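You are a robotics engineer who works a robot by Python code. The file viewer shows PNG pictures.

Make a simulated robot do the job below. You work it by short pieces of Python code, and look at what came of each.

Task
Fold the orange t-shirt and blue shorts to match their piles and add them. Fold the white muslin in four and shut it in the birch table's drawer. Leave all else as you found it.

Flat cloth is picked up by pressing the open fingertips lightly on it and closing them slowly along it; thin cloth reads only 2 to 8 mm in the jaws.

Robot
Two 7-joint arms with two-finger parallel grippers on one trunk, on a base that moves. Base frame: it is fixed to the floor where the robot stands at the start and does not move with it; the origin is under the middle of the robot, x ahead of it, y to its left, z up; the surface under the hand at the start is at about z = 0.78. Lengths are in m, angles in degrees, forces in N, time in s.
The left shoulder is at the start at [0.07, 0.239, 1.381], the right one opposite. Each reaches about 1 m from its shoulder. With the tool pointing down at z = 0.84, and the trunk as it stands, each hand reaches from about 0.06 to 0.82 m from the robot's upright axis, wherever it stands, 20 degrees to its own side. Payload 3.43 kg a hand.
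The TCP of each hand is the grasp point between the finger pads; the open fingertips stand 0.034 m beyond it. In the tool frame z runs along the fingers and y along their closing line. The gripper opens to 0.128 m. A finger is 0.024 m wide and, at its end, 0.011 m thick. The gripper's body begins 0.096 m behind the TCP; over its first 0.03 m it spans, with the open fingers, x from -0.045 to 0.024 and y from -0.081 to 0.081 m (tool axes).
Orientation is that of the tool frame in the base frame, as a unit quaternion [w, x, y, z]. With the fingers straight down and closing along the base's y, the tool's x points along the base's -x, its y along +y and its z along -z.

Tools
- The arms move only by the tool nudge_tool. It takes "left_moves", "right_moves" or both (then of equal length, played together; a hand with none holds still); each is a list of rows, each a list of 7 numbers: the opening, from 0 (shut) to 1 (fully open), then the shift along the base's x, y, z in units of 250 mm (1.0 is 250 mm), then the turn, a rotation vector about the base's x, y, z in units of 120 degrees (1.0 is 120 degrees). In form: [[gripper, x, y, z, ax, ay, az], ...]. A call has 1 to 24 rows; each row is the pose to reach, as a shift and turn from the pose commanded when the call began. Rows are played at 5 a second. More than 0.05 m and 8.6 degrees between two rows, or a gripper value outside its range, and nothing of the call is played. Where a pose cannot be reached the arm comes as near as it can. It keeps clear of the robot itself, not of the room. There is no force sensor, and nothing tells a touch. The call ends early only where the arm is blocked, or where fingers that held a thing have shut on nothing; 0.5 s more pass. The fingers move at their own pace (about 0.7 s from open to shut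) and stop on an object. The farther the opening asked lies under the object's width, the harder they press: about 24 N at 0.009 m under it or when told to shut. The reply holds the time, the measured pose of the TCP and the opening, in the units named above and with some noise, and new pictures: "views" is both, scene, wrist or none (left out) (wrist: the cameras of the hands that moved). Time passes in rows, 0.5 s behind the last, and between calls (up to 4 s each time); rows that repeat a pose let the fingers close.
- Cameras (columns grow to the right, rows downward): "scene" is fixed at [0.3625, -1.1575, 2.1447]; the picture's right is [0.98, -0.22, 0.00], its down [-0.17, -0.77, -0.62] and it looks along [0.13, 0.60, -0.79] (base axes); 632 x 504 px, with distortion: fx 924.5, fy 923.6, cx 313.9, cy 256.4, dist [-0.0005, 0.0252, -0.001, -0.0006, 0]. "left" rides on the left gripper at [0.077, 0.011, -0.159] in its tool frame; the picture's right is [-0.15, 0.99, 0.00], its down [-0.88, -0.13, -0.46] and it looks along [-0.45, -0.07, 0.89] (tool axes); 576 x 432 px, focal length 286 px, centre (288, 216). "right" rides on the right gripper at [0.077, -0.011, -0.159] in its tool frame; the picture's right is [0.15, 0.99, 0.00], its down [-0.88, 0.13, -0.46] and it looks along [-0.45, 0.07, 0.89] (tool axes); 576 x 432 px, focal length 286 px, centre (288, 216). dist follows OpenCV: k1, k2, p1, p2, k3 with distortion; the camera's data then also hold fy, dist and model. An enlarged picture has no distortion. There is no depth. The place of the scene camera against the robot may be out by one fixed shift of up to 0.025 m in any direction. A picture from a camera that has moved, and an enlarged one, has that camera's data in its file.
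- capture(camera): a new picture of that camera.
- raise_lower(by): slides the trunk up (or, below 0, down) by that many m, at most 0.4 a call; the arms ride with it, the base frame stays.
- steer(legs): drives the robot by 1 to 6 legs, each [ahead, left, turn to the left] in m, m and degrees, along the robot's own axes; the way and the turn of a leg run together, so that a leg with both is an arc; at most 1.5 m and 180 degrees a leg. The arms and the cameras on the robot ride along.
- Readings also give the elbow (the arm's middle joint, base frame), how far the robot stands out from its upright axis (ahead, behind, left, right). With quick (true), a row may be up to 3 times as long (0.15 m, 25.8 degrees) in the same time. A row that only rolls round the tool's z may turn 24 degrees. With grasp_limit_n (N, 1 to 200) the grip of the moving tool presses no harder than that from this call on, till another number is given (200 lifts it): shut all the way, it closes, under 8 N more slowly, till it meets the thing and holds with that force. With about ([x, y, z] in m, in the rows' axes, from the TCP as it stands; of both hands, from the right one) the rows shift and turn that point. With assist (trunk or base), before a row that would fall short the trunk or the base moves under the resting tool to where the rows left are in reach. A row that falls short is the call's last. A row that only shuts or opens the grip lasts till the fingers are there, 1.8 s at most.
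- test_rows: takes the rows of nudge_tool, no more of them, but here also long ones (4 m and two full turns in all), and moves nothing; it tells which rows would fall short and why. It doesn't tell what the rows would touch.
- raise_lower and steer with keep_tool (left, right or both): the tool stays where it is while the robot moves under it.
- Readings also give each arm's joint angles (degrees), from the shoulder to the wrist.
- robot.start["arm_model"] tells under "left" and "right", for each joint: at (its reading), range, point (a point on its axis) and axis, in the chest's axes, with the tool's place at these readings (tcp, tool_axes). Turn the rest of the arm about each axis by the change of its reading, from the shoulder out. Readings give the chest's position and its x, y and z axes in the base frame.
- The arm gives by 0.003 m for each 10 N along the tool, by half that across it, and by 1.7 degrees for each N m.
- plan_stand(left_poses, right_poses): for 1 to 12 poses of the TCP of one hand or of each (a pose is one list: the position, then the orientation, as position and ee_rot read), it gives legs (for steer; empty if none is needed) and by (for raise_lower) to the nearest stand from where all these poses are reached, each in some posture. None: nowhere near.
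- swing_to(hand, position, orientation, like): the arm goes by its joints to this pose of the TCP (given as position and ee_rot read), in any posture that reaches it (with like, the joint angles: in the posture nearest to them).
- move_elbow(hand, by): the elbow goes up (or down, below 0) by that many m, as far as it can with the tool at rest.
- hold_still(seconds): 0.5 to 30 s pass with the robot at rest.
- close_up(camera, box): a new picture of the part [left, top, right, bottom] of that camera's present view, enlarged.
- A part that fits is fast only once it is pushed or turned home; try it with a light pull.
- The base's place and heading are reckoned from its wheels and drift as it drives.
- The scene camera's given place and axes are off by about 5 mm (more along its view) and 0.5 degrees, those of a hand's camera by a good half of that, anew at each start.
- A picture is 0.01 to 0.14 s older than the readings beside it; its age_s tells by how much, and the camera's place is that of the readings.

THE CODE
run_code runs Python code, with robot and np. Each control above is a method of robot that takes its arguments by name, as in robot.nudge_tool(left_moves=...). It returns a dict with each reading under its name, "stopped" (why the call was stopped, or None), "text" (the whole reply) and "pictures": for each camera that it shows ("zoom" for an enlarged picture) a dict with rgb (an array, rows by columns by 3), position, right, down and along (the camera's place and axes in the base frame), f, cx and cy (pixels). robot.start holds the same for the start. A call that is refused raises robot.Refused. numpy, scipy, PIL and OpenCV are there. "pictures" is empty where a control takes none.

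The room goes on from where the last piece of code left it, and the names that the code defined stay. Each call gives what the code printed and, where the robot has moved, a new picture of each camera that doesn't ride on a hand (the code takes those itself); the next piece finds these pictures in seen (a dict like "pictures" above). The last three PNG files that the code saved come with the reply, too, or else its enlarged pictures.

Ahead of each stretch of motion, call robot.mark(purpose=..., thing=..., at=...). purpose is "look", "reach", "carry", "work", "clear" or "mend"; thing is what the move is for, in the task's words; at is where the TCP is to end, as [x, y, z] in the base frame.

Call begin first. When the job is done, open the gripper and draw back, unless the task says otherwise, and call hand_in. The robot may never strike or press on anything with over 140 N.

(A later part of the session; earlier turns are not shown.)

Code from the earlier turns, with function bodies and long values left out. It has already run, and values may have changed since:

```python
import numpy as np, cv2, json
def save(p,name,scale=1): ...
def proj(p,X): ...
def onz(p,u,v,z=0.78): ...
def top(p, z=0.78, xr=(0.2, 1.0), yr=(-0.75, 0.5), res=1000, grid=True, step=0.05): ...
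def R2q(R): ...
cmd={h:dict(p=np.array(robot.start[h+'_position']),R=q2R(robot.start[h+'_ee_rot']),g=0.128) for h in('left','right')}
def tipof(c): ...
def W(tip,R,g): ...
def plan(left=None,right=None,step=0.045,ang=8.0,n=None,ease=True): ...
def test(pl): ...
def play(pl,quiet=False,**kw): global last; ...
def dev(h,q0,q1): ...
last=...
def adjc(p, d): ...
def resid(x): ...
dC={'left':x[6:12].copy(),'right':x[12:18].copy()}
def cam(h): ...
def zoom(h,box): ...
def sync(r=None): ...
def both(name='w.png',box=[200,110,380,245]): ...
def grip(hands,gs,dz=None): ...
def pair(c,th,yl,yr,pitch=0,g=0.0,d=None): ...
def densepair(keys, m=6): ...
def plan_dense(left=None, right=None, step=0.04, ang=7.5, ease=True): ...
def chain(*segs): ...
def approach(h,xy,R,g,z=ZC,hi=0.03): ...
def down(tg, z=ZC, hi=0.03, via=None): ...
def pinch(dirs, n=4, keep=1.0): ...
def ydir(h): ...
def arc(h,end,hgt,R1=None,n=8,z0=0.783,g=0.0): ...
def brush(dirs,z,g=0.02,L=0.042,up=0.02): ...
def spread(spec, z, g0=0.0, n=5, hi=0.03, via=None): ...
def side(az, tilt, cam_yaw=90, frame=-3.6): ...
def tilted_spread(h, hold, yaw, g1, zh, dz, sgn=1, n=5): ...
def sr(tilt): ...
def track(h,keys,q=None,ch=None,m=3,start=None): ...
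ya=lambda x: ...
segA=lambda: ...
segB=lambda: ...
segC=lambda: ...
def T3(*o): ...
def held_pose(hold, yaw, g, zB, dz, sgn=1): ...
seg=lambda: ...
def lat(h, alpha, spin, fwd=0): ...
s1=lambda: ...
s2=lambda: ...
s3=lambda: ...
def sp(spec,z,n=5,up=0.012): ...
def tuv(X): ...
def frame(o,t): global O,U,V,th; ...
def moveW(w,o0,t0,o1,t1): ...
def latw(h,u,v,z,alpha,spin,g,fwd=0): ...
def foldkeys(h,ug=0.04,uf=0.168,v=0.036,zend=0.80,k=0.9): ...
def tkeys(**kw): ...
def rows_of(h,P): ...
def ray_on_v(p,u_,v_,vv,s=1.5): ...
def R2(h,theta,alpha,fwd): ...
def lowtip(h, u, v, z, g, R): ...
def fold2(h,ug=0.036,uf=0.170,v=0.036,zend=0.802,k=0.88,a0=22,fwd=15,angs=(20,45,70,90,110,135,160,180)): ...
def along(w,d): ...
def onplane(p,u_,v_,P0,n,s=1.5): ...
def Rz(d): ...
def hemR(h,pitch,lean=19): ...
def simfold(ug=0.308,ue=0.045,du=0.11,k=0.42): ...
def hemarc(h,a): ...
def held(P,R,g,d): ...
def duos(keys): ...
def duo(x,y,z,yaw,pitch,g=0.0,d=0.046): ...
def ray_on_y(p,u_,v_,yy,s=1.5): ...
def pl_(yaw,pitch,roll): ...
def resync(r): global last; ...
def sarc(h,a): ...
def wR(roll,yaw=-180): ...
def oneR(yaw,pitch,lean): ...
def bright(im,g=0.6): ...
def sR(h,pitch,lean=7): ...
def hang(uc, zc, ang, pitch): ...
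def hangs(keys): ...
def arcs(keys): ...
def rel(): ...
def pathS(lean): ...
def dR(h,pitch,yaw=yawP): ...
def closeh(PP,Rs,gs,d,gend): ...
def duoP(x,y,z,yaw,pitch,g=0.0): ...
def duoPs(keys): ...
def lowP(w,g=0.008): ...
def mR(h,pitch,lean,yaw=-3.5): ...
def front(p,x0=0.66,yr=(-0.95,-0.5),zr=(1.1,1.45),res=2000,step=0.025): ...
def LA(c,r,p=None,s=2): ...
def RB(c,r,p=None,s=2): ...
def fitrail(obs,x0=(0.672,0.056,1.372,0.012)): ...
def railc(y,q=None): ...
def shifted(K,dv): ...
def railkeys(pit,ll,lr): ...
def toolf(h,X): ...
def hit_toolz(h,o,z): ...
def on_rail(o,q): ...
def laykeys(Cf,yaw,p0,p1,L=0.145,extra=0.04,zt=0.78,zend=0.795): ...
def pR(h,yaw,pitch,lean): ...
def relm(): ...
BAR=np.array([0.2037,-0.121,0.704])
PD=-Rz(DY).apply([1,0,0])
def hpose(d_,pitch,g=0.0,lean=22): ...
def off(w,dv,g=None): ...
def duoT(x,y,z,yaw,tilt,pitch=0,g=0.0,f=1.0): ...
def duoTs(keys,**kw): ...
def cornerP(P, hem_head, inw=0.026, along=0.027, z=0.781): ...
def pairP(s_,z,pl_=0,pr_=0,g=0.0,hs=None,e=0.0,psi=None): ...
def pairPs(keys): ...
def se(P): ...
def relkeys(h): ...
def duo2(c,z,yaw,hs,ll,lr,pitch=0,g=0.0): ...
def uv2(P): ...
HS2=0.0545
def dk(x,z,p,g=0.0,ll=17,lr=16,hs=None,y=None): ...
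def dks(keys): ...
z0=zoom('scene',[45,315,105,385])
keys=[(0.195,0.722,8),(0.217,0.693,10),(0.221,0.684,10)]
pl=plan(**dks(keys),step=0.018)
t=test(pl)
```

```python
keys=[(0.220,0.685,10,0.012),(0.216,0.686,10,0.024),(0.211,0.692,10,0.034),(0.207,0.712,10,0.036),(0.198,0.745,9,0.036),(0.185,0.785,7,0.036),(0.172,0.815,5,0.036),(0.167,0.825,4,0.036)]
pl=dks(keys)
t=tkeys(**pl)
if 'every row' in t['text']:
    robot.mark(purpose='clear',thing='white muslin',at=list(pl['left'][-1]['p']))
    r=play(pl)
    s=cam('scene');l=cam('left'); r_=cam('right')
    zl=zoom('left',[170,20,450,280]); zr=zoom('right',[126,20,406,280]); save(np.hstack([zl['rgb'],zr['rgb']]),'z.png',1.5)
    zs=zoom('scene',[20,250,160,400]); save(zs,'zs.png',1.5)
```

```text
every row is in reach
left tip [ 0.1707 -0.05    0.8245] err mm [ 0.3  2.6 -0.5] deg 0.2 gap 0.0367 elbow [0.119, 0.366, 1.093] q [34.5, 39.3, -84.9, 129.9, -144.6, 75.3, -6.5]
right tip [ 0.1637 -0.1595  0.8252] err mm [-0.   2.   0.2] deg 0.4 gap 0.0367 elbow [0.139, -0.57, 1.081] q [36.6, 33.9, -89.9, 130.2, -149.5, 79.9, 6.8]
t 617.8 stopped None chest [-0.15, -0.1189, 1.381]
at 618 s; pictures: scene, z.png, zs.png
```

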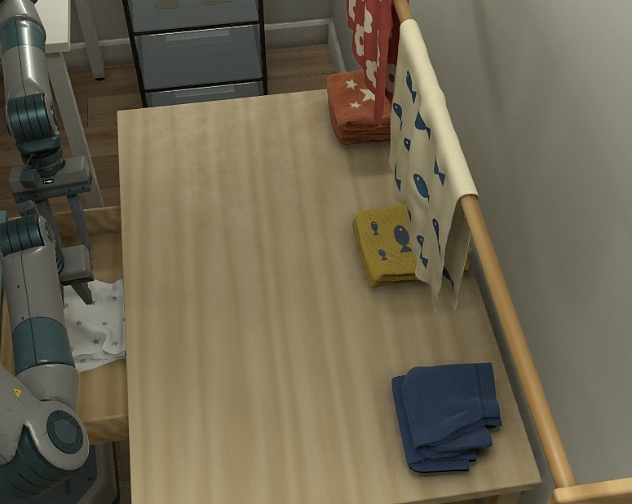

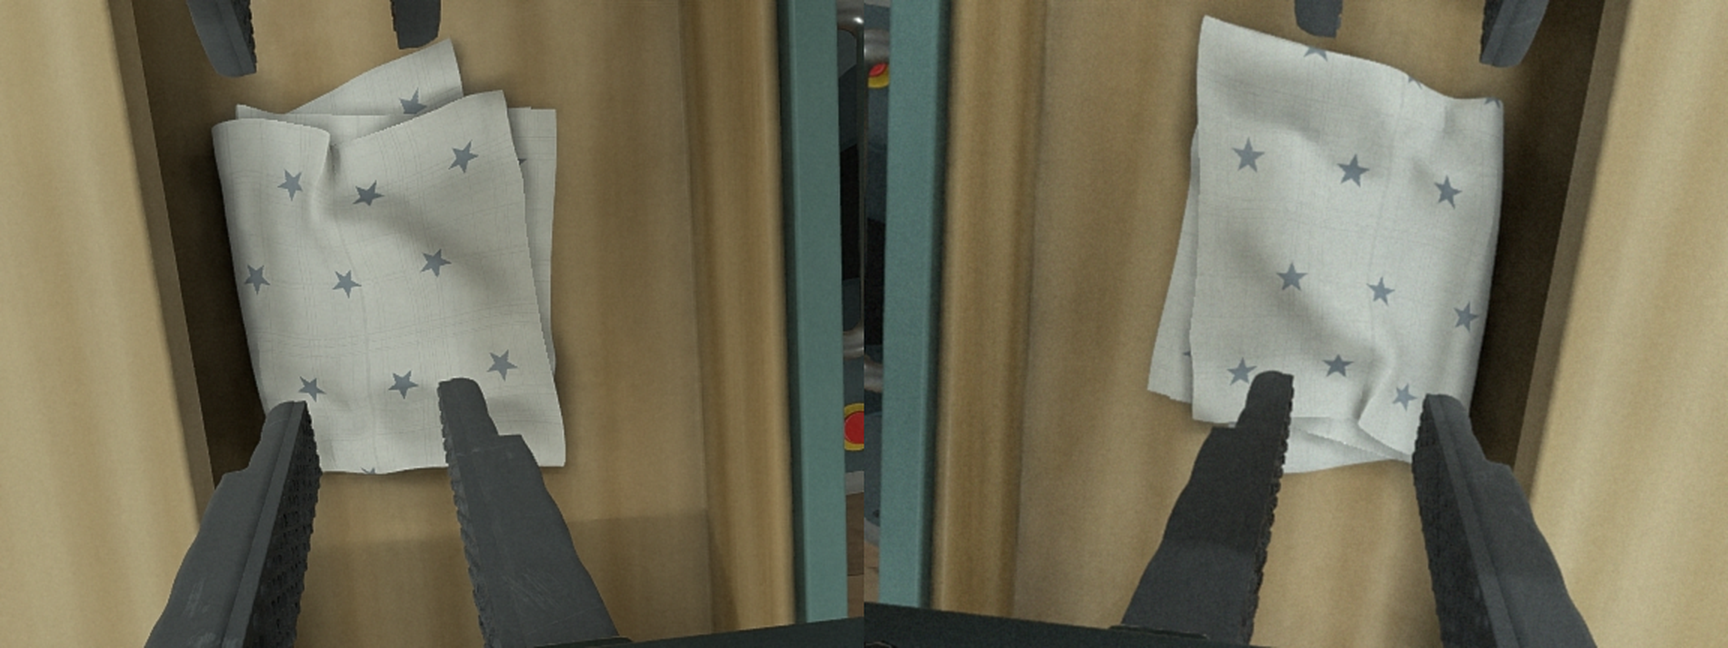

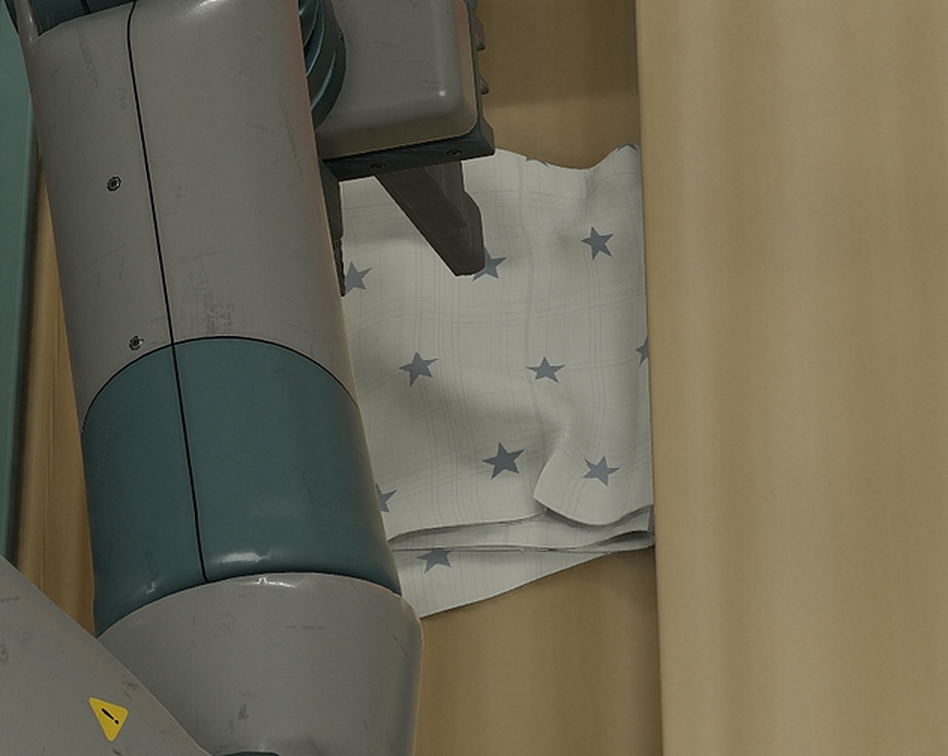

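```python
ZD=0.6694
pts={'bottom':(450,39,0.671),'top':(502,90,0.676),'inner':(557,109,0.672),'inner2':(530,108,0.673),'foldfree':(565,466,0.677),'hemfold':(213,125,0.685),'hemfold_in':(236,104,0.678)}
Q={k:onz(zl,u/1.5,v/1.5,z_) for k,(u,v,z_) in pts.items()}
for k in Q: print(k,np.round(Q[k],4))
print(np.linalg.norm(Q['bottom']-Q['inner']),np.linalg.norm(Q['top']-Q['inner']),np.linalg.norm(Q['top']-Q['bottom']))
W_=zl['rgb'].shape[1]*1.5
T3((zl,502,90,1.5),(zr,1194-W_,419,1.5));T3((zl,557,109,1.5),(zr,1148-W_,390,1.5));T3((zl,565,466,1.5),(zr,1205-W_,16,1.5))
for a_,b_ in[((462,157),(1241,372)),((368,194),(1337,365)),((292,183),(1403,397)),((434,262),(1291,276)),((345,283),(1380,291)),((256,278),(1466,317)),((501,363),(1247,156)),((402,384),(1352,171)),((311,388),(1447,192))]:
    T3((zl,*a_,1.5),(zr,b_[0]-W_,b_[1],1.5))
save(np.hstack([top(zl,0.674,(0.04,0.30),(-0.28,0.02),2600),top(zr,0.674,(0.04,0.30),(-0.28,0.02),2600)]),'t.png')
z1=zoom('left',[230,25,400,130]); save(z1,'z1.png',2.2)
```

```text
bottom [ 0.1219 -0.2079  0.671 ]
top [ 0.1032 -0.1796  0.676 ]
inner [ 0.08   -0.1672  0.672 ]
inner2 [ 0.0919 -0.1701  0.673 ]
foldfree [ 0.1022 -0.0044  0.677 ]
hemfold [ 0.2357 -0.1931  0.685 ]
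hemfold_in [ 0.2245 -0.202   0.678 ]
0.05849175194676014 0.026706676770488703 0.03426338080406049
[ 0.1046 -0.1793  0.6775] [0.0012 0.0012]
[ 0.0815 -0.1672  0.6725] [0.0014 0.0014]
[ 0.1045 -0.0066  0.6886] [0.0009 0.0009]
[ 0.1267 -0.155   0.6794] [0.0006 0.0006]
[ 0.1721 -0.148   0.6833] [0.0008 0.0008]
[ 0.2063 -0.1612  0.6815] [0.0008 0.0008]
[ 0.1475 -0.1099  0.6974] [0.0005 0.0005]
[ 0.1909 -0.1117  0.68  ] [0.0004 0.0004]
[ 0.23   -0.1209  0.6945] [0.0009 0.0009]
[ 0.1253 -0.0599  0.6882] [0.0004 0.0004]
[ 0.1733 -0.0592  0.6789] [0.0004 0.0004]
[ 0.2161 -0.0662  0.6906] [0.0007 0.0007]
at 618 s; pictures: t.png, z1.png
```

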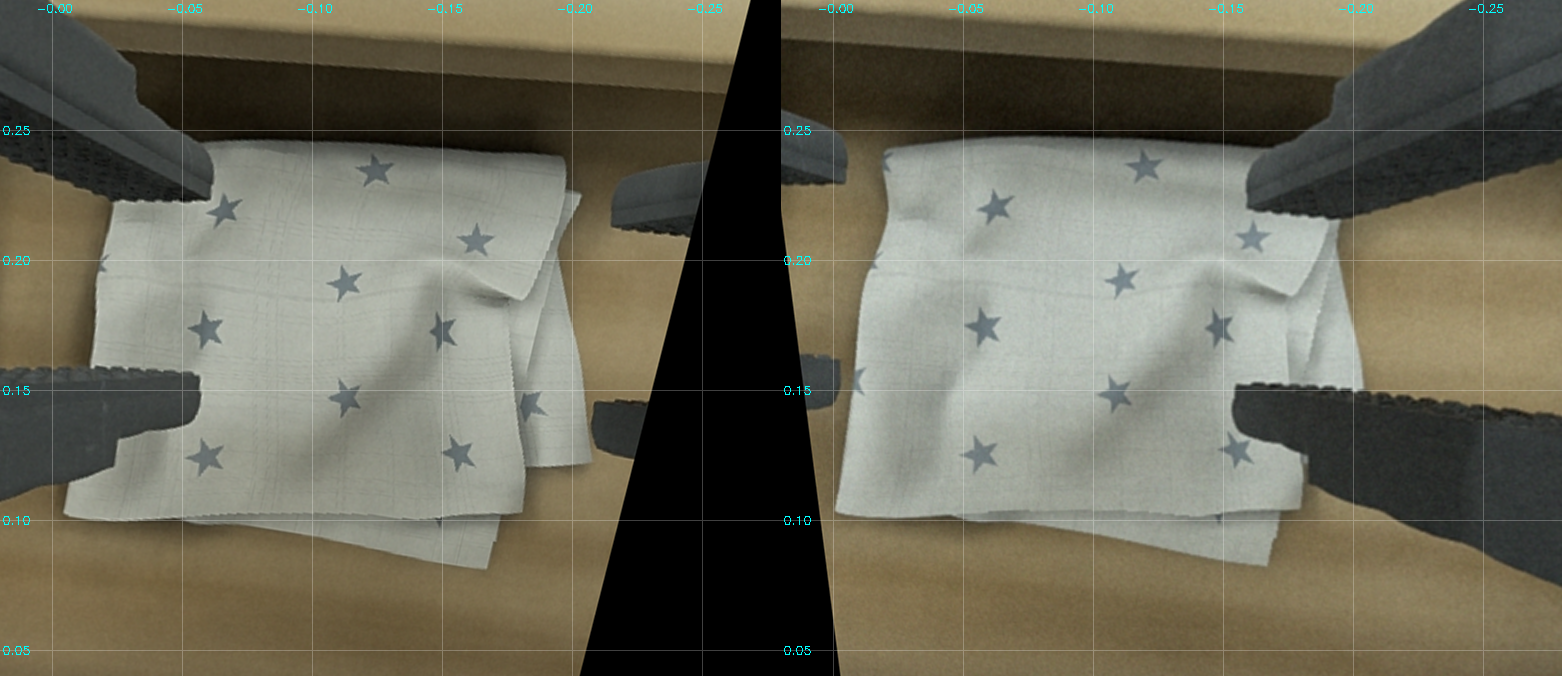

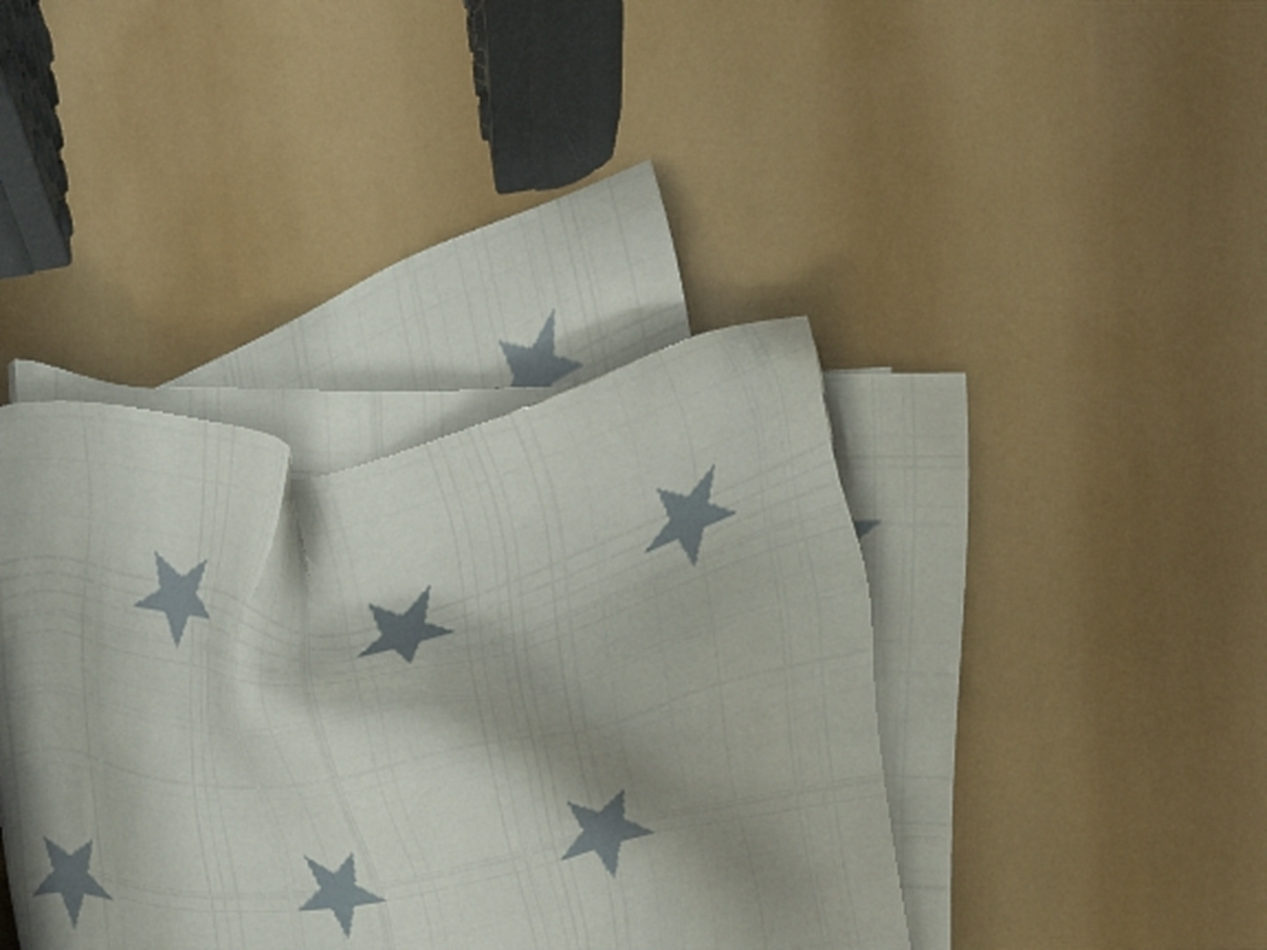

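```python
RL=pR('left',-3.6,0,20);RR=pR('right',-3.6,0,35)
pL=np.array([0.099,-0.128]);pRr=np.array([0.134,-0.194]);pRe=pRr+[-0.021,0.015]
KL=[W([0.125,-0.10,0.76],pR('left',-3.6,1,19),0.01),W([*pL,0.705],RL,0),W([*pL,0.684],RL,0)]
KR=[W([0.145,-0.185,0.76],pR('right',-3.6,1,27),0.01),W([*pRr,0.705],RR,0),W([*pRr,0.684],RR,0)]
pl=plan(left=KL,right=KR,step=0.035)
t=test(pl)
tkeys(left=KL+[W([*pL,0.675],RL,0)]*2+[W([*pL,0.72],RL,0)],right=KR+[W([*pRr,0.675],RR,0),W([*pRe,0.675],RR,0),W([pRe[0],pRe[1]-0.02,0.72],RR,0)])
```

```text
7 rows: every row is in reach
every row is in reach
at 618 s; pictures: scene
```

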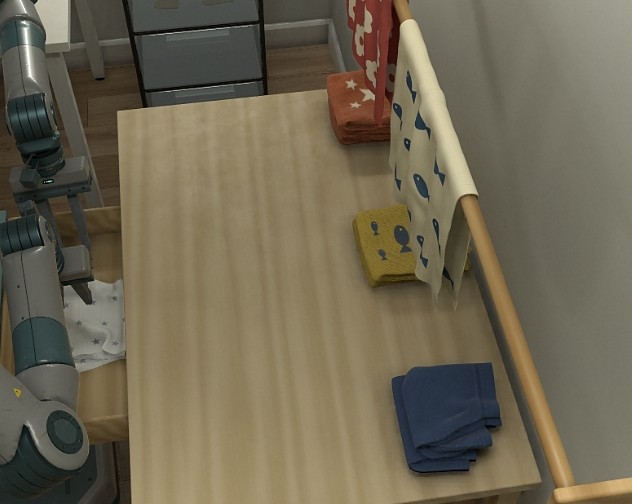

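```python
robot.mark(purpose='reach',thing='white muslin',at=list(pl['right'][-1]['p']))
r=play(pl)
l=cam('left'); r_=cam('right')
zl=zoom('left',[170,20,410,240]); zr=zoom('right',[166,20,406,240]); save(np.hstack([zl['rgb'],zr['rgb']]),'z.png',1.5)
zs=zoom('scene',[20,250,160,400]); save(zs,'zs.png',1.5)
```

```text
left tip [ 0.0986 -0.1264  0.6832] err mm [-0.4  1.7 -0.8] deg 0.3 gap 0.0 elbow [0.07, 0.294, 1.019] q [23.0, 28.2, -90.3, 108.8, -154.3, 61.2, -7.6]
right tip [ 0.134  -0.1923  0.6842] err mm [-0.1  1.7  0.1] deg 0.2 gap 0.0 elbow [0.062, -0.63, 1.081] q [26.4, 43.5, -94.2, 106.2, -147.5, 29.1, -10.2]
t 619.9 stopped None chest [-0.1507, -0.1197, 1.3801]
at 620 s; pictures: scene, z.png, zs.png
```

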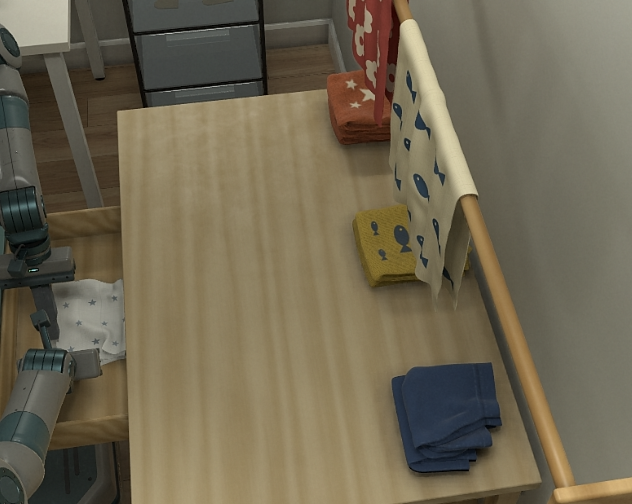

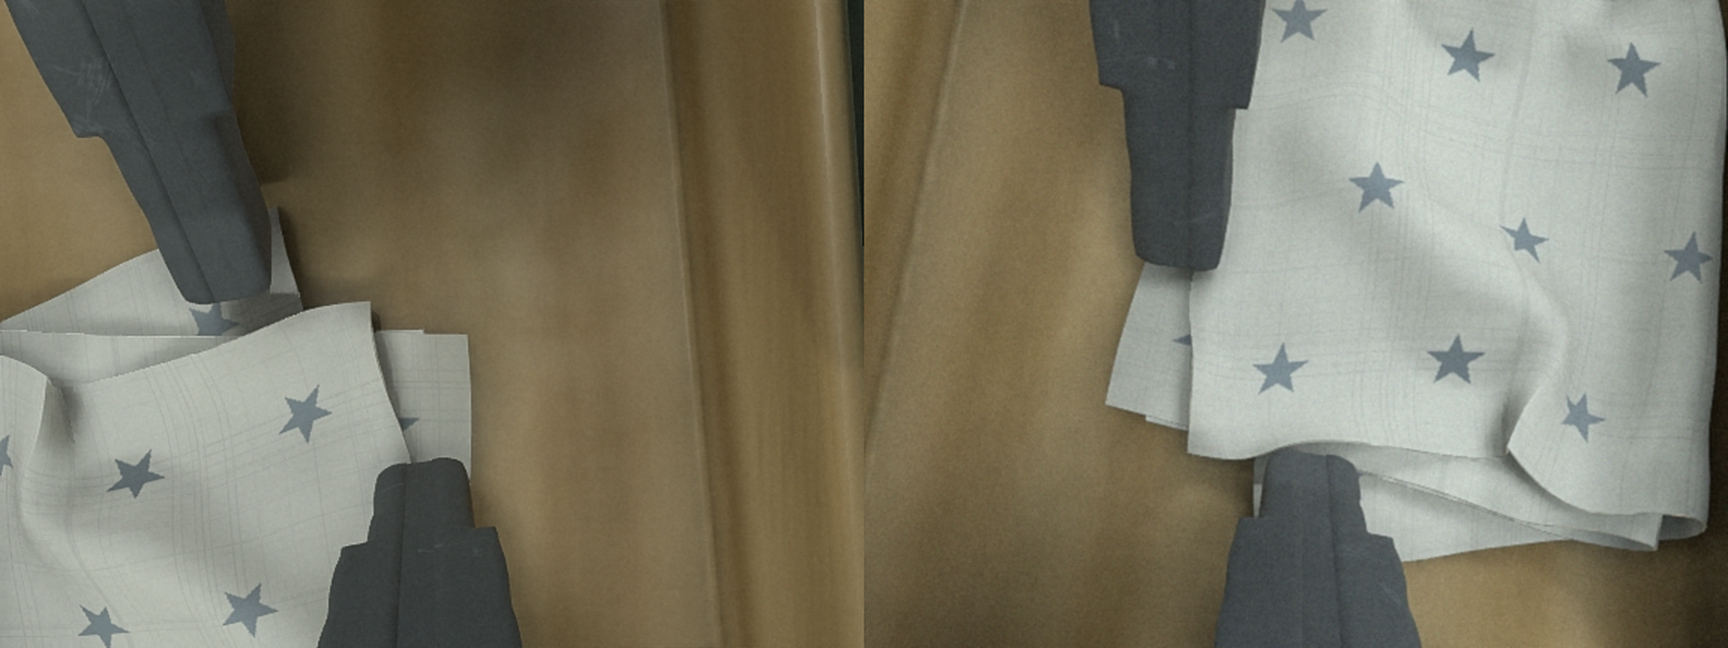

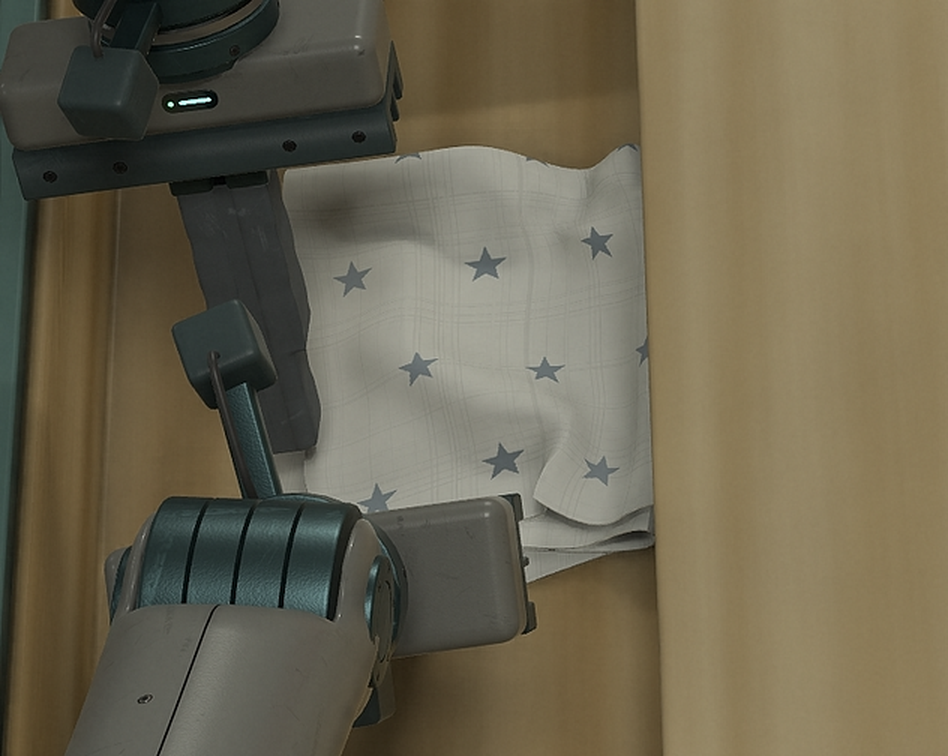

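```python
pRr2=pRr+[0,-0.002]
robot.mark(purpose='work',thing='white muslin',at=list(W([*pRe,0.675],RR,0)['p']))
r=play({'left':[W([*pL,0.679],RL,0),W([*pL,0.6755],RL,0)],'right':[W([*pRr2,0.679],RR,0),W([*pRr2,0.6755],RR,0)]})
```

```text
left tip [ 0.0988 -0.1261  0.6755] err mm [-0.2  2.  -0. ] deg 0.3 gap 0.0 elbow [0.068, 0.292, 1.017] q [22.7, 28.0, -90.3, 107.4, -154.4, 60.1, -8.1]
right tip [ 0.1339 -0.1944  0.6765] err mm [-0.2  1.6  0.9] deg 0.2 gap 0.0 elbow [0.061, -0.628, 1.079] q [26.2, 43.2, -94.4, 104.7, -147.1, 28.1, -10.8]
t 621.0 stopped None chest [-0.1507, -0.1198, 1.3801]
at 621 s; pictures: scene
```

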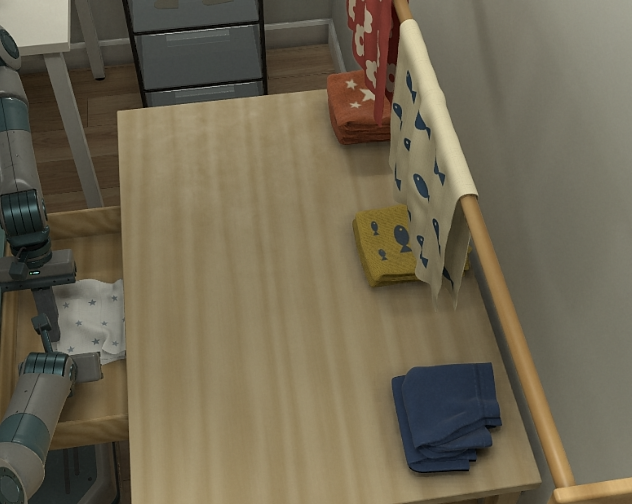

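```python
zc_=0.6745
rowsR=[W([*(pRr2+(pRe-pRr2)*f),zc_],RR,0) for f in(0,0.2,0.45,0.7,0.9,1.0)]
r=play({'left':[W([*pL,0.674],RL,0)]*6,'right':rowsR})
l=cam('left'); r_=cam('right')
zl=zoom('left',[120,20,400,260]); zr=zoom('right',[200,0,480,240]); save(np.hstack([zl['rgb'],zr['rgb']]),'z.png',1.5)
zs=zoom('scene',[20,250,160,400]); save(zs,'zs.png',1.5)
```

```text
left tip [ 0.0985 -0.126   0.6741] err mm [-0.5  2.1  0.1] deg 0.3 gap 0.0 elbow [0.068, 0.292, 1.017] q [22.6, 27.9, -90.4, 107.2, -154.5, 59.9, -8.1]
right tip [ 0.1143 -0.1777  0.6763] err mm [1.2 1.3 1.7] deg 0.4 gap 0.0 elbow [0.045, -0.621, 1.065] q [22.4, 41.9, -91.9, 106.1, -151.5, 30.6, -9.0]
t 622.5 stopped None chest [-0.151, -0.1197, 1.3801]
at 623 s; pictures: scene, z.png, zs.png
```

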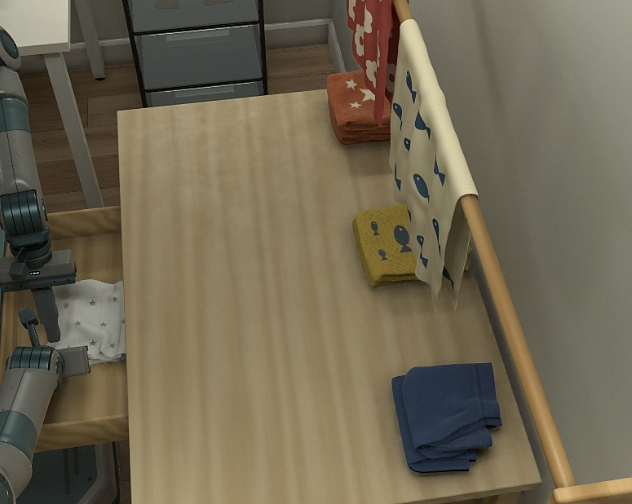

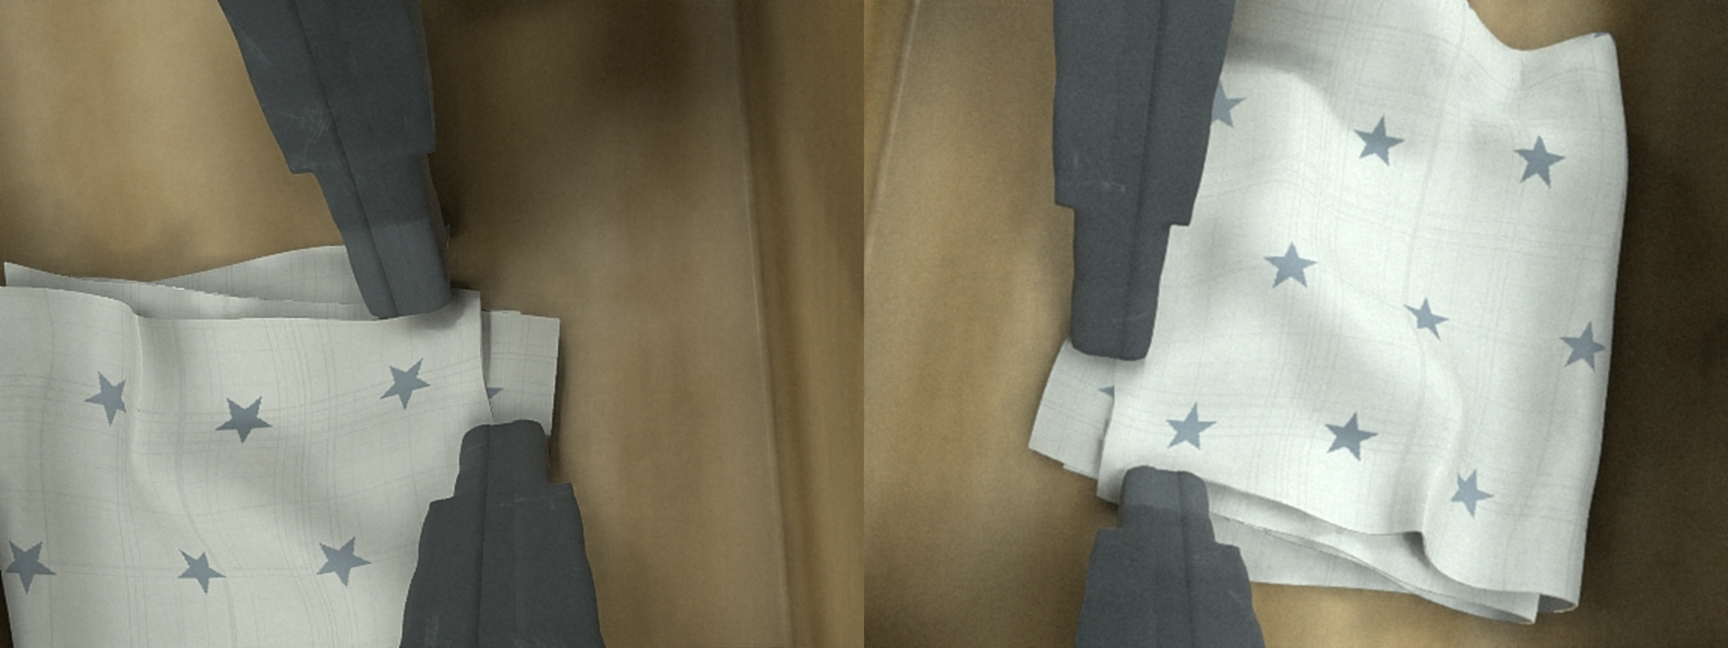

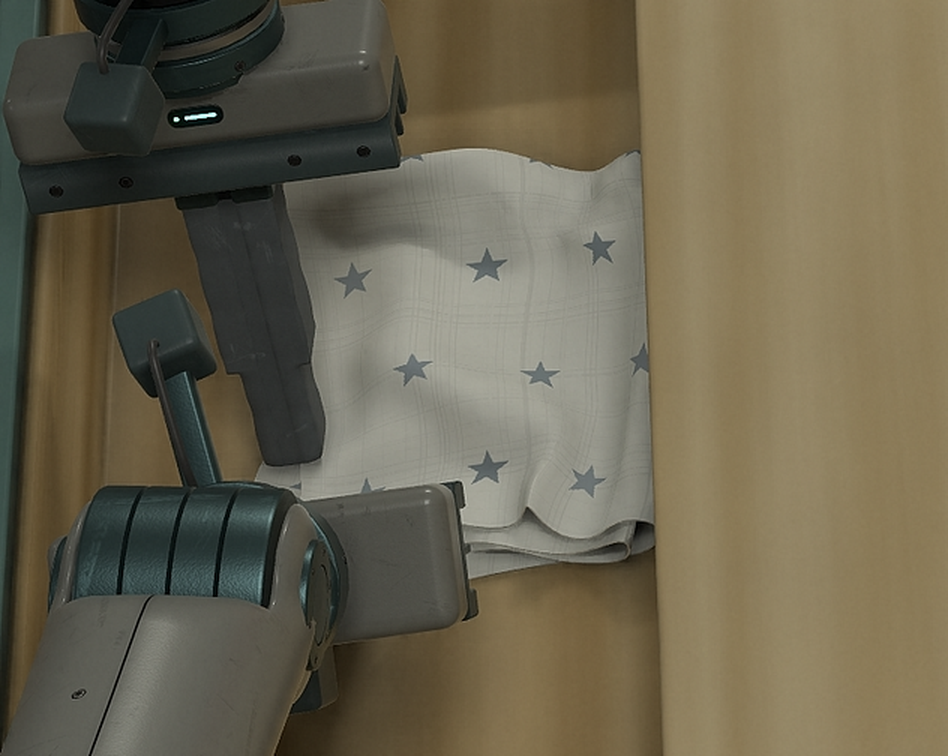

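```python
KL=[W([*pL,0.69],RL,0),W([0.098,-0.124,0.73],RL,0.01),W([0.085,-0.118,0.785],pR('left',-3.7,-3,21),0.024),W([0.06,-0.112,0.80],pR('left',-3.8,-5,22),0.026)]
KR=[W([pRe[0],pRe[1]-0.003,0.69],RR,0),W([0.118,-0.197,0.73],pR('right',-3.6,0,33),0.01),W([0.15,-0.26,0.83],pR('right',-3.6,-2,26),0.04),W([0.22,-0.37,0.93],pR('right',-3.6,-4,18),0.06)]
pl=plan(left=KL,right=KR,step=0.04)
t=test(pl)
tkeys(left=KL+[off(hpose(0.2385,-7,0.026),[0,0.025,0.075]),hpose(0.2385,-7,0.026),hpose(0.12,-1),hpose(0.06,6),hpose(-0.008,12)])
if 'every row' in t['text']:
    robot.mark(purpose='clear',thing='white muslin',at=list(pl['right'][-1]['p']))
    r=play(pl)
    s=cam('scene');l=cam('left'); r_=cam('right')
    zl=zoom('left',[40,20,400,290]); save(zl,'z.png',1.8)
    zs=zoom('scene',[0,230,160,400]); save(zs,'zs.png',1.5)
    save(np.hstack([l['rgb'],r_['rgb']]),'lr.png',1.4)
```

```text
10 rows: every row is in reach
every row is in reach
left tip [ 0.0601 -0.1108  0.8002] err mm [0.1 1.3 0.2] deg 0.3 gap 0.0259 elbow [0.081, 0.328, 1.043] q [25.7, 33.3, -88.4, 129.5, -147.8, 74.2, -1.3]
right tip [ 0.22   -0.3687  0.9298] err mm [-0.1  1.3 -0.2] deg 0.3 gap 0.061 elbow [0.076, -0.742, 1.272] q [55.2, 67.4, -86.3, 132.1, -109.0, 62.6, -22.2]
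t 625.3 stopped None chest [-0.1502, -0.1202, 1.381]
at 625 s; pictures: scene, z.png, zs.png, lr.png
```

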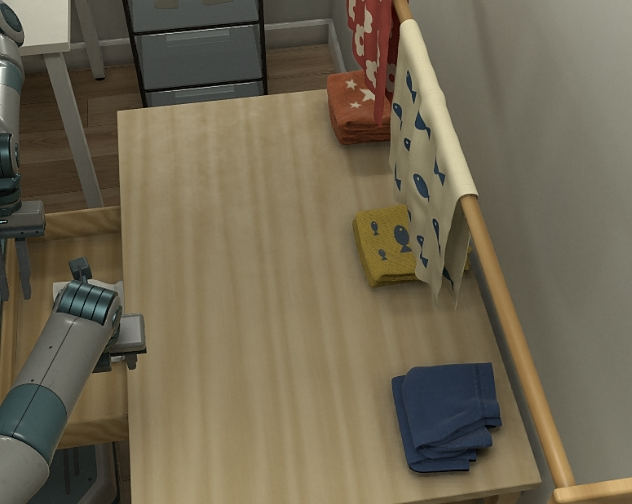

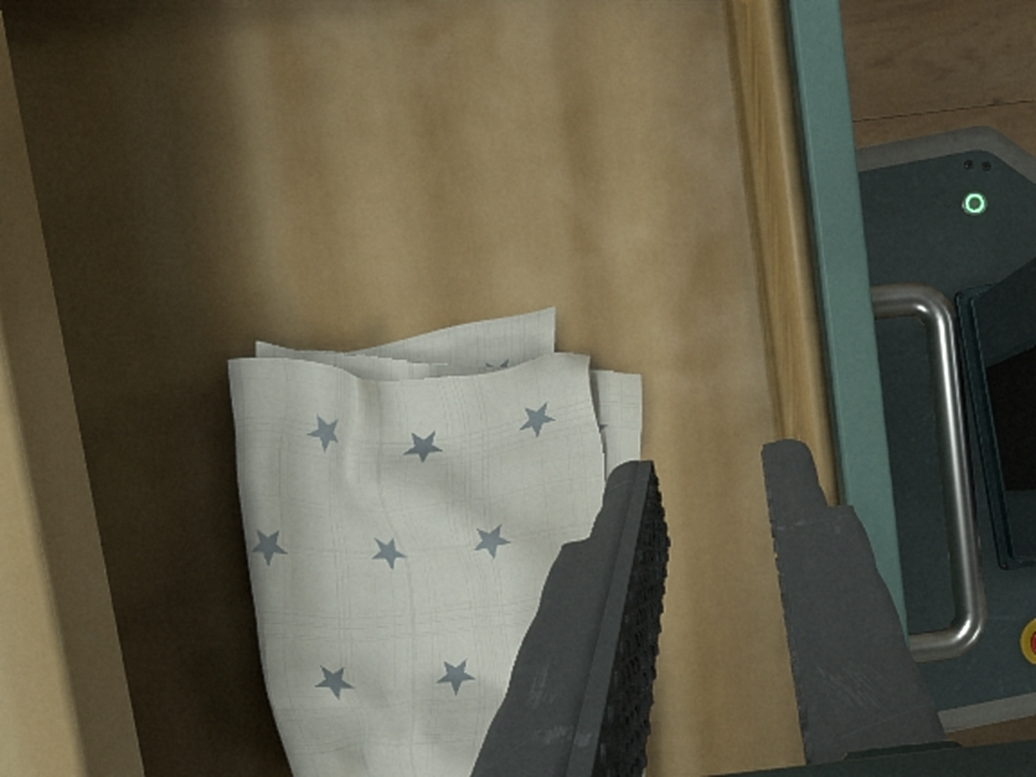

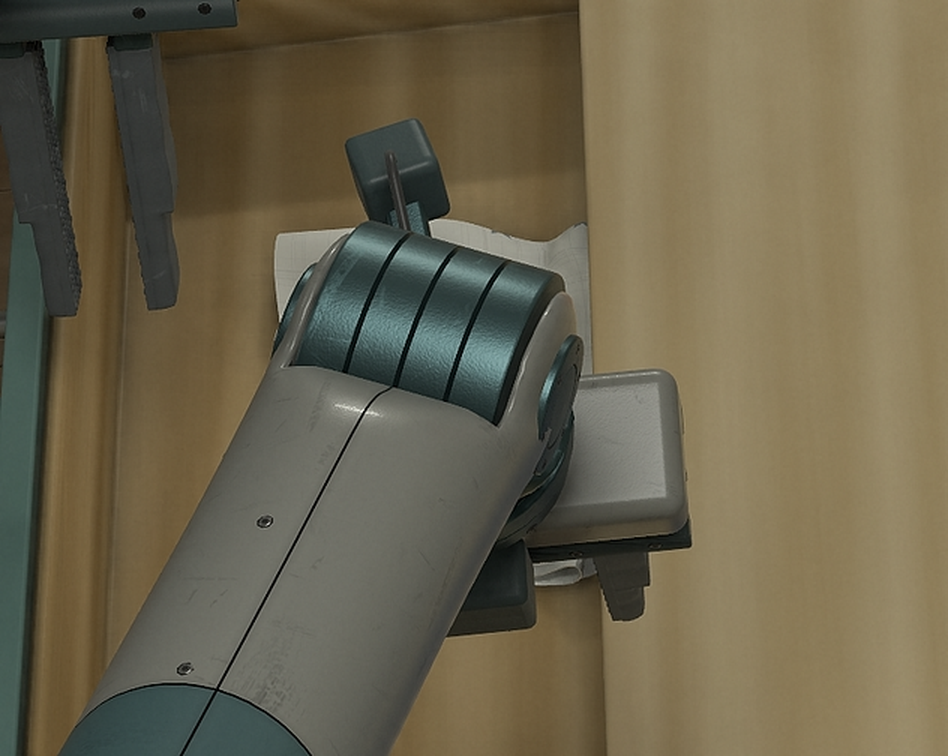

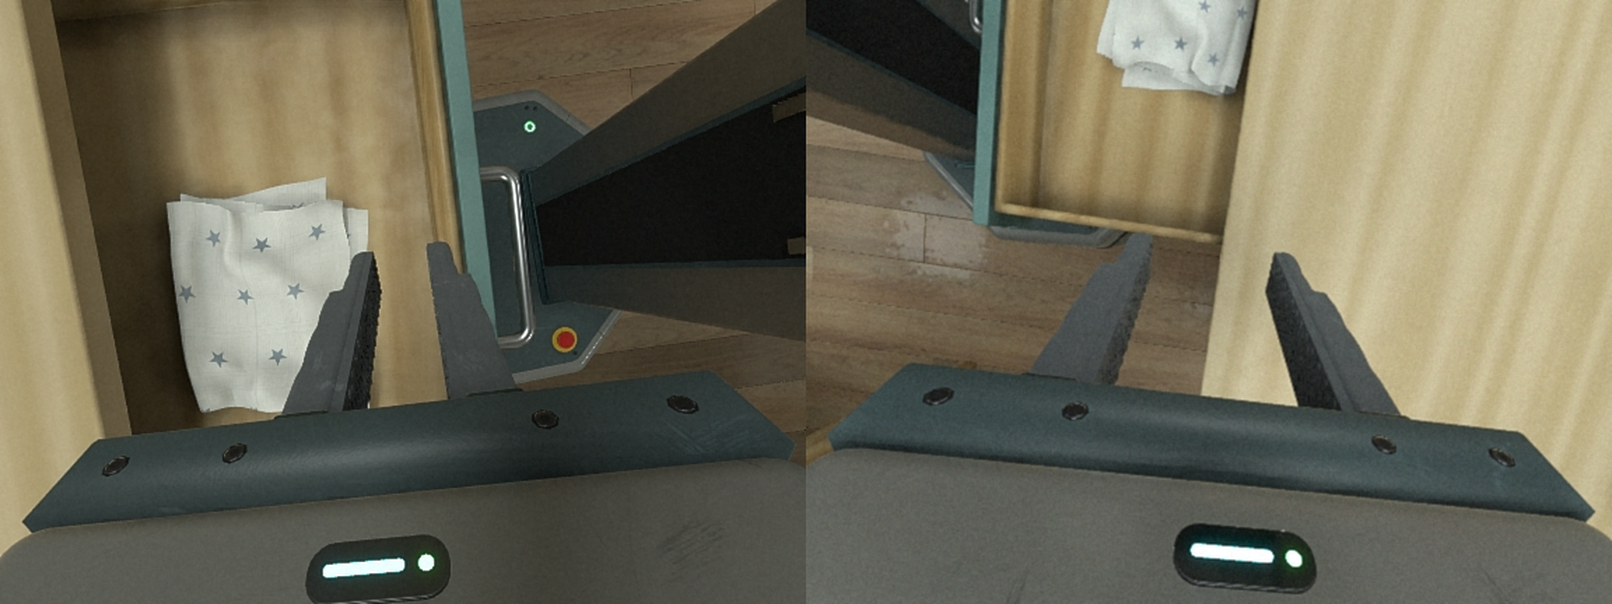

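```python
pts={'bottom':(555,307,0.671),'top':(589,354,0.677),'inner':(641,374,0.6725),'hemfold':(228,359,0.685),'hemfold_in':(256,342,0.678)}
Q={k:onz(zl,u/1.8,v/1.8,z_) for k,(u,v,z_) in pts.items()}
for k in Q: print(k,np.round(Q[k],4))
print(np.linalg.norm(Q['bottom']-Q['inner']),np.linalg.norm(Q['top']-Q['inner']),np.linalg.norm(Q['top']-Q['bottom']))
print('bar',onz(zl,945/1.8,360/1.8,0.704),onz(zl,968/1.8,590/1.8,0.704),'expected',BAR+PD*0.2385)
print(proj(zl,np.array([BAR+PD*0.2385]))*1.8)
zr=zoom('right',[190,0,340,90]); save(zr,'z.png',1.8)
```

```text
bottom [ 0.1031 -0.1979  0.671 ]
top [ 0.0932 -0.1761  0.677 ]
inner [ 0.0748 -0.1653  0.6725]
hemfold [ 0.2267 -0.1986  0.685 ]
hemfold_in [ 0.2181 -0.2047  0.678 ]
0.043156736379973526 0.021809546887495708 0.024639790175250153
bar [-0.03640373 -0.14410306  0.704     ] [-0.03015896 -0.05850812  0.704     ] expected [-0.03427565 -0.10519367  0.704     ]
[[957.45943779 465.54266783]]
at 625 s; pictures: z.png
```

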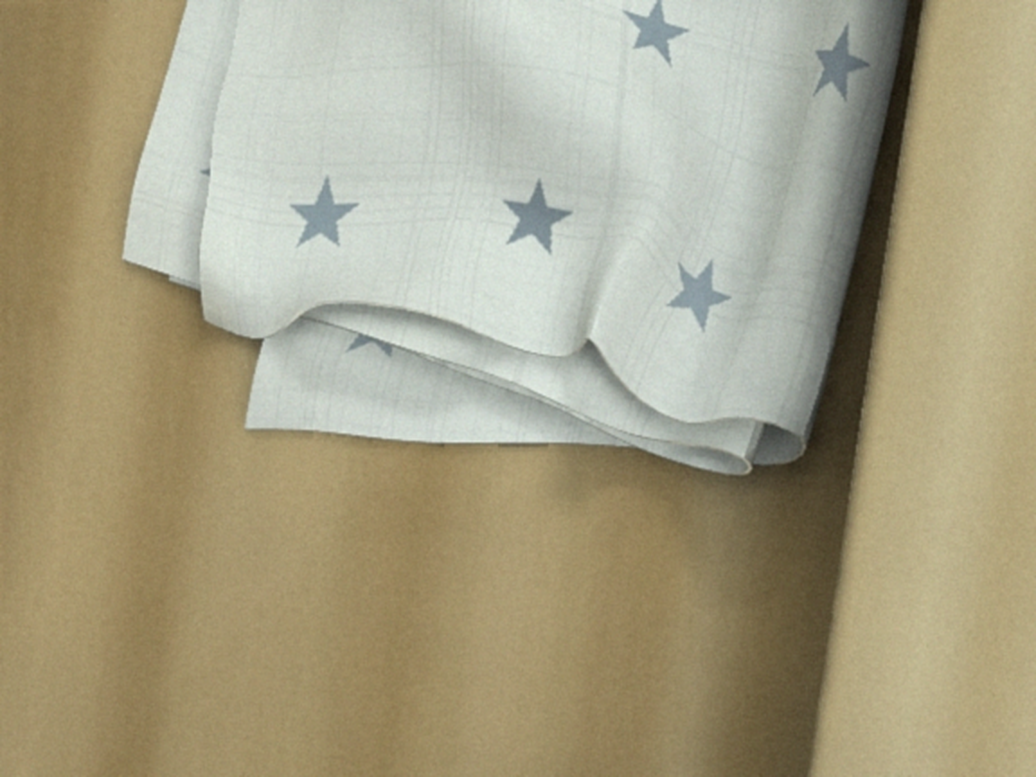

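```python
G=hpose(0.2380,-7,0.024); ax=G['R'].apply([0,0,-1.0])
KL=[off(G,ax*0.095+[0.025,0,0.008]),off(G,ax*0.05),off(G,ax*0.02),G]
pl=chain(lambda:plan(left=KL,step=0.03),lambda:{'left':[off(G,[0,0,0],0.0)]})
print([np.round(tipof(k),3) for k in pl['left']])
t=test(pl)
if 'every row' in t['text']:
    robot.mark(purpose='reach',thing="birch table's drawer",at=list(G['p']))
    r=play(pl)
    l=cam('left'); save(l,'l.png',1.6)
```

```text
[array([ 0.049, -0.103,  0.799]), array([ 0.028, -0.087,  0.795]), array([ 0.006, -0.077,  0.786]), array([-0.013, -0.08 ,  0.768]), array([-0.025, -0.088,  0.747]), array([-0.031, -0.097,  0.723]), array([-0.035, -0.107,  0.699]), array([-0.036, -0.111,  0.688]), array([-0.036, -0.111,  0.688])]
9 rows: every row is in reach
t: 627.0
left_position: [-0.0138, -0.0707, 0.788]
left_ee_rot: [-0.181, -0.678, 0.707, -0.087]
left_finger_gap: 0.0259
left_joint angles: [17.1, 37.3, -92.7, 128.0, -157.0, 68.1, -1.6]
left_elbow: [0.022, 0.354, 1.036]
right_position: [0.2215, -0.3791, 0.9621]
right_ee_rot: [-0.131, 0.722, 0.673, 0.092]
right_finger_gap: 0.061
right_joint angles: [55.2, 67.4, -86.3, 132.0, -109.0, 62.6, -22.2]
right_elbow: [0.077, -0.742, 1.272]
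left joints allow a turn about the tool's z of: [200.0, -240.0]
trunk travel left (down, up): [-0.862, 0.078]
robot x, y, heading: [-0.1501, -0.1165, -0.2]
stands out: [0.45, 0.3, 0.54, 0.69]
chest position: [-0.1506, -0.1201, 1.3811]
chest axes: [[1.0, -0.0013, -0.0021], [0.0013, 1.0, 0.0008], [0.0021, -0.0008, 1.0]]
stopped in row 7 (left hand): the arm was blocked; the commanded pose is now the measured one
left tip [-0.0185 -0.0832  0.7567] err mm [0. 0. 0.] deg 0.0 gap 0.0259 elbow [0.022, 0.354, 1.036] q [17.1, 37.3, -92.7, 128.0, -157.0, 68.1, -1.6]
right tip [ 0.22   -0.3685  0.9298] err mm [-0.1  1.5 -0.2] deg 0.3 gap 0.061 elbow [0.077, -0.742, 1.272] q [55.2, 67.4, -86.3, 132.0, -109.0, 62.6, -22.2]
t 627.0 stopped stopped in row 7 (left hand): the arm was blocked; the commanded pose is now the measured one chest [-0.1506, -0.1201, 1.3811]
at 627 s; pictures: scene, l.png
```

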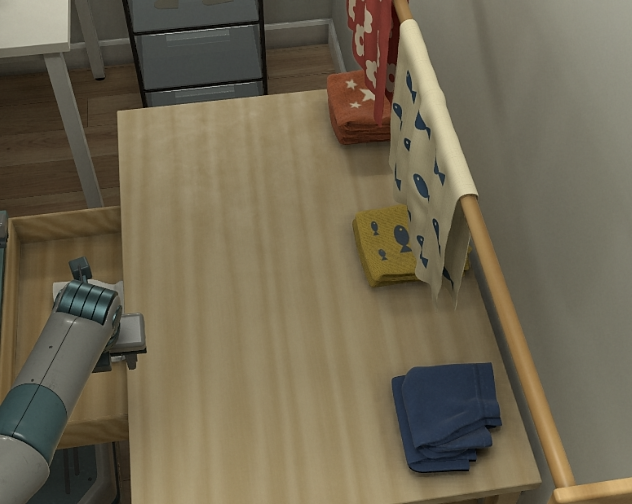

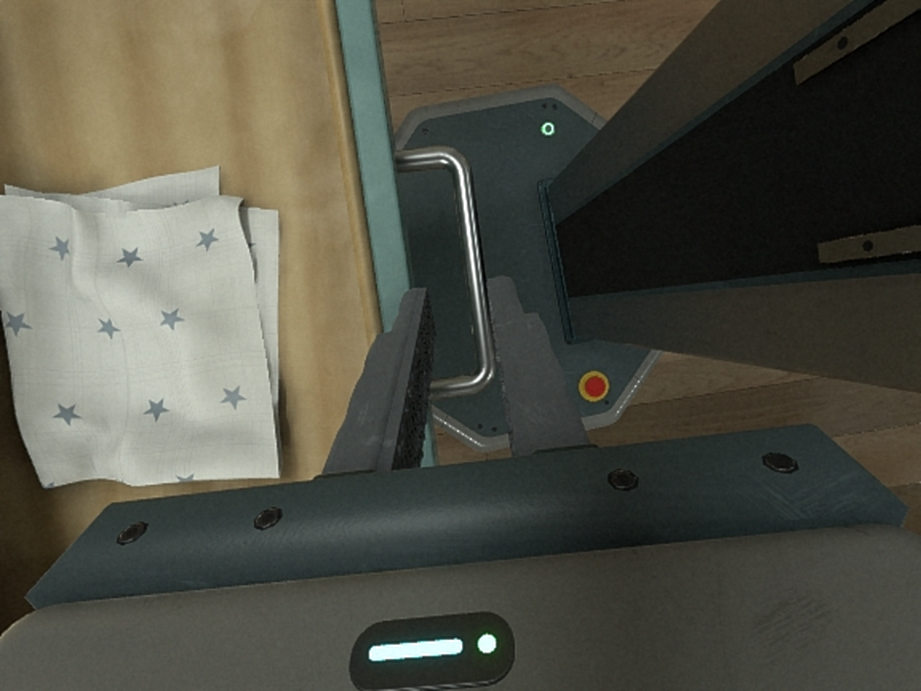

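```python
print(cmd['left'],tipof(cmd['left']))
zl=zoom('left',[200,60,380,300]); save(zl,'z.png',2)
for z_ in(0.74,0.745,0.75): print(z_,onz(l,391/1.6,130/1.6,z_),onz(l,410/1.6,280/1.6,z_))
print('bar',onz(l,467/1.6,200/1.6,0.704),onz(l,484/1.6,330/1.6,0.704))
# front's top outer edge, from two views of the left camera
l0=adjc(last['pictures']['left'],dC['left']) if 'left' in last['pictures'] else None
print(BAR,PD)
```

```text
{'p': array([-0.0138, -0.0707,  0.788 ]), 'R': Rotation.from_matrix(array([[-0.01497505, -0.99032167, -0.1379809 ],
                            [-0.92732504,  0.06536596, -0.36850449],
                            [ 0.37395723,  0.12243477, -0.91932895]])), 'g': 0.0} [-0.01849135 -0.08322915  0.75674282]
0.74 [-0.00391056 -0.17290375  0.74      ] [ 0.00204464 -0.10232746  0.74      ]
0.745 [-0.00389525 -0.17094995  0.745     ] [ 0.00192751 -0.10194316  0.745     ]
0.75 [-0.00387994 -0.16899614  0.75      ] [ 0.00181039 -0.10155886  0.75      ]
bar [-0.03759395 -0.14238132  0.704     ] [-0.03256242 -0.06896383  0.704     ]
[ 0.2037 -0.121   0.704 ] [-0.99780147  0.0662739  -0.        ]
at 627 s; pictures: z.png
```

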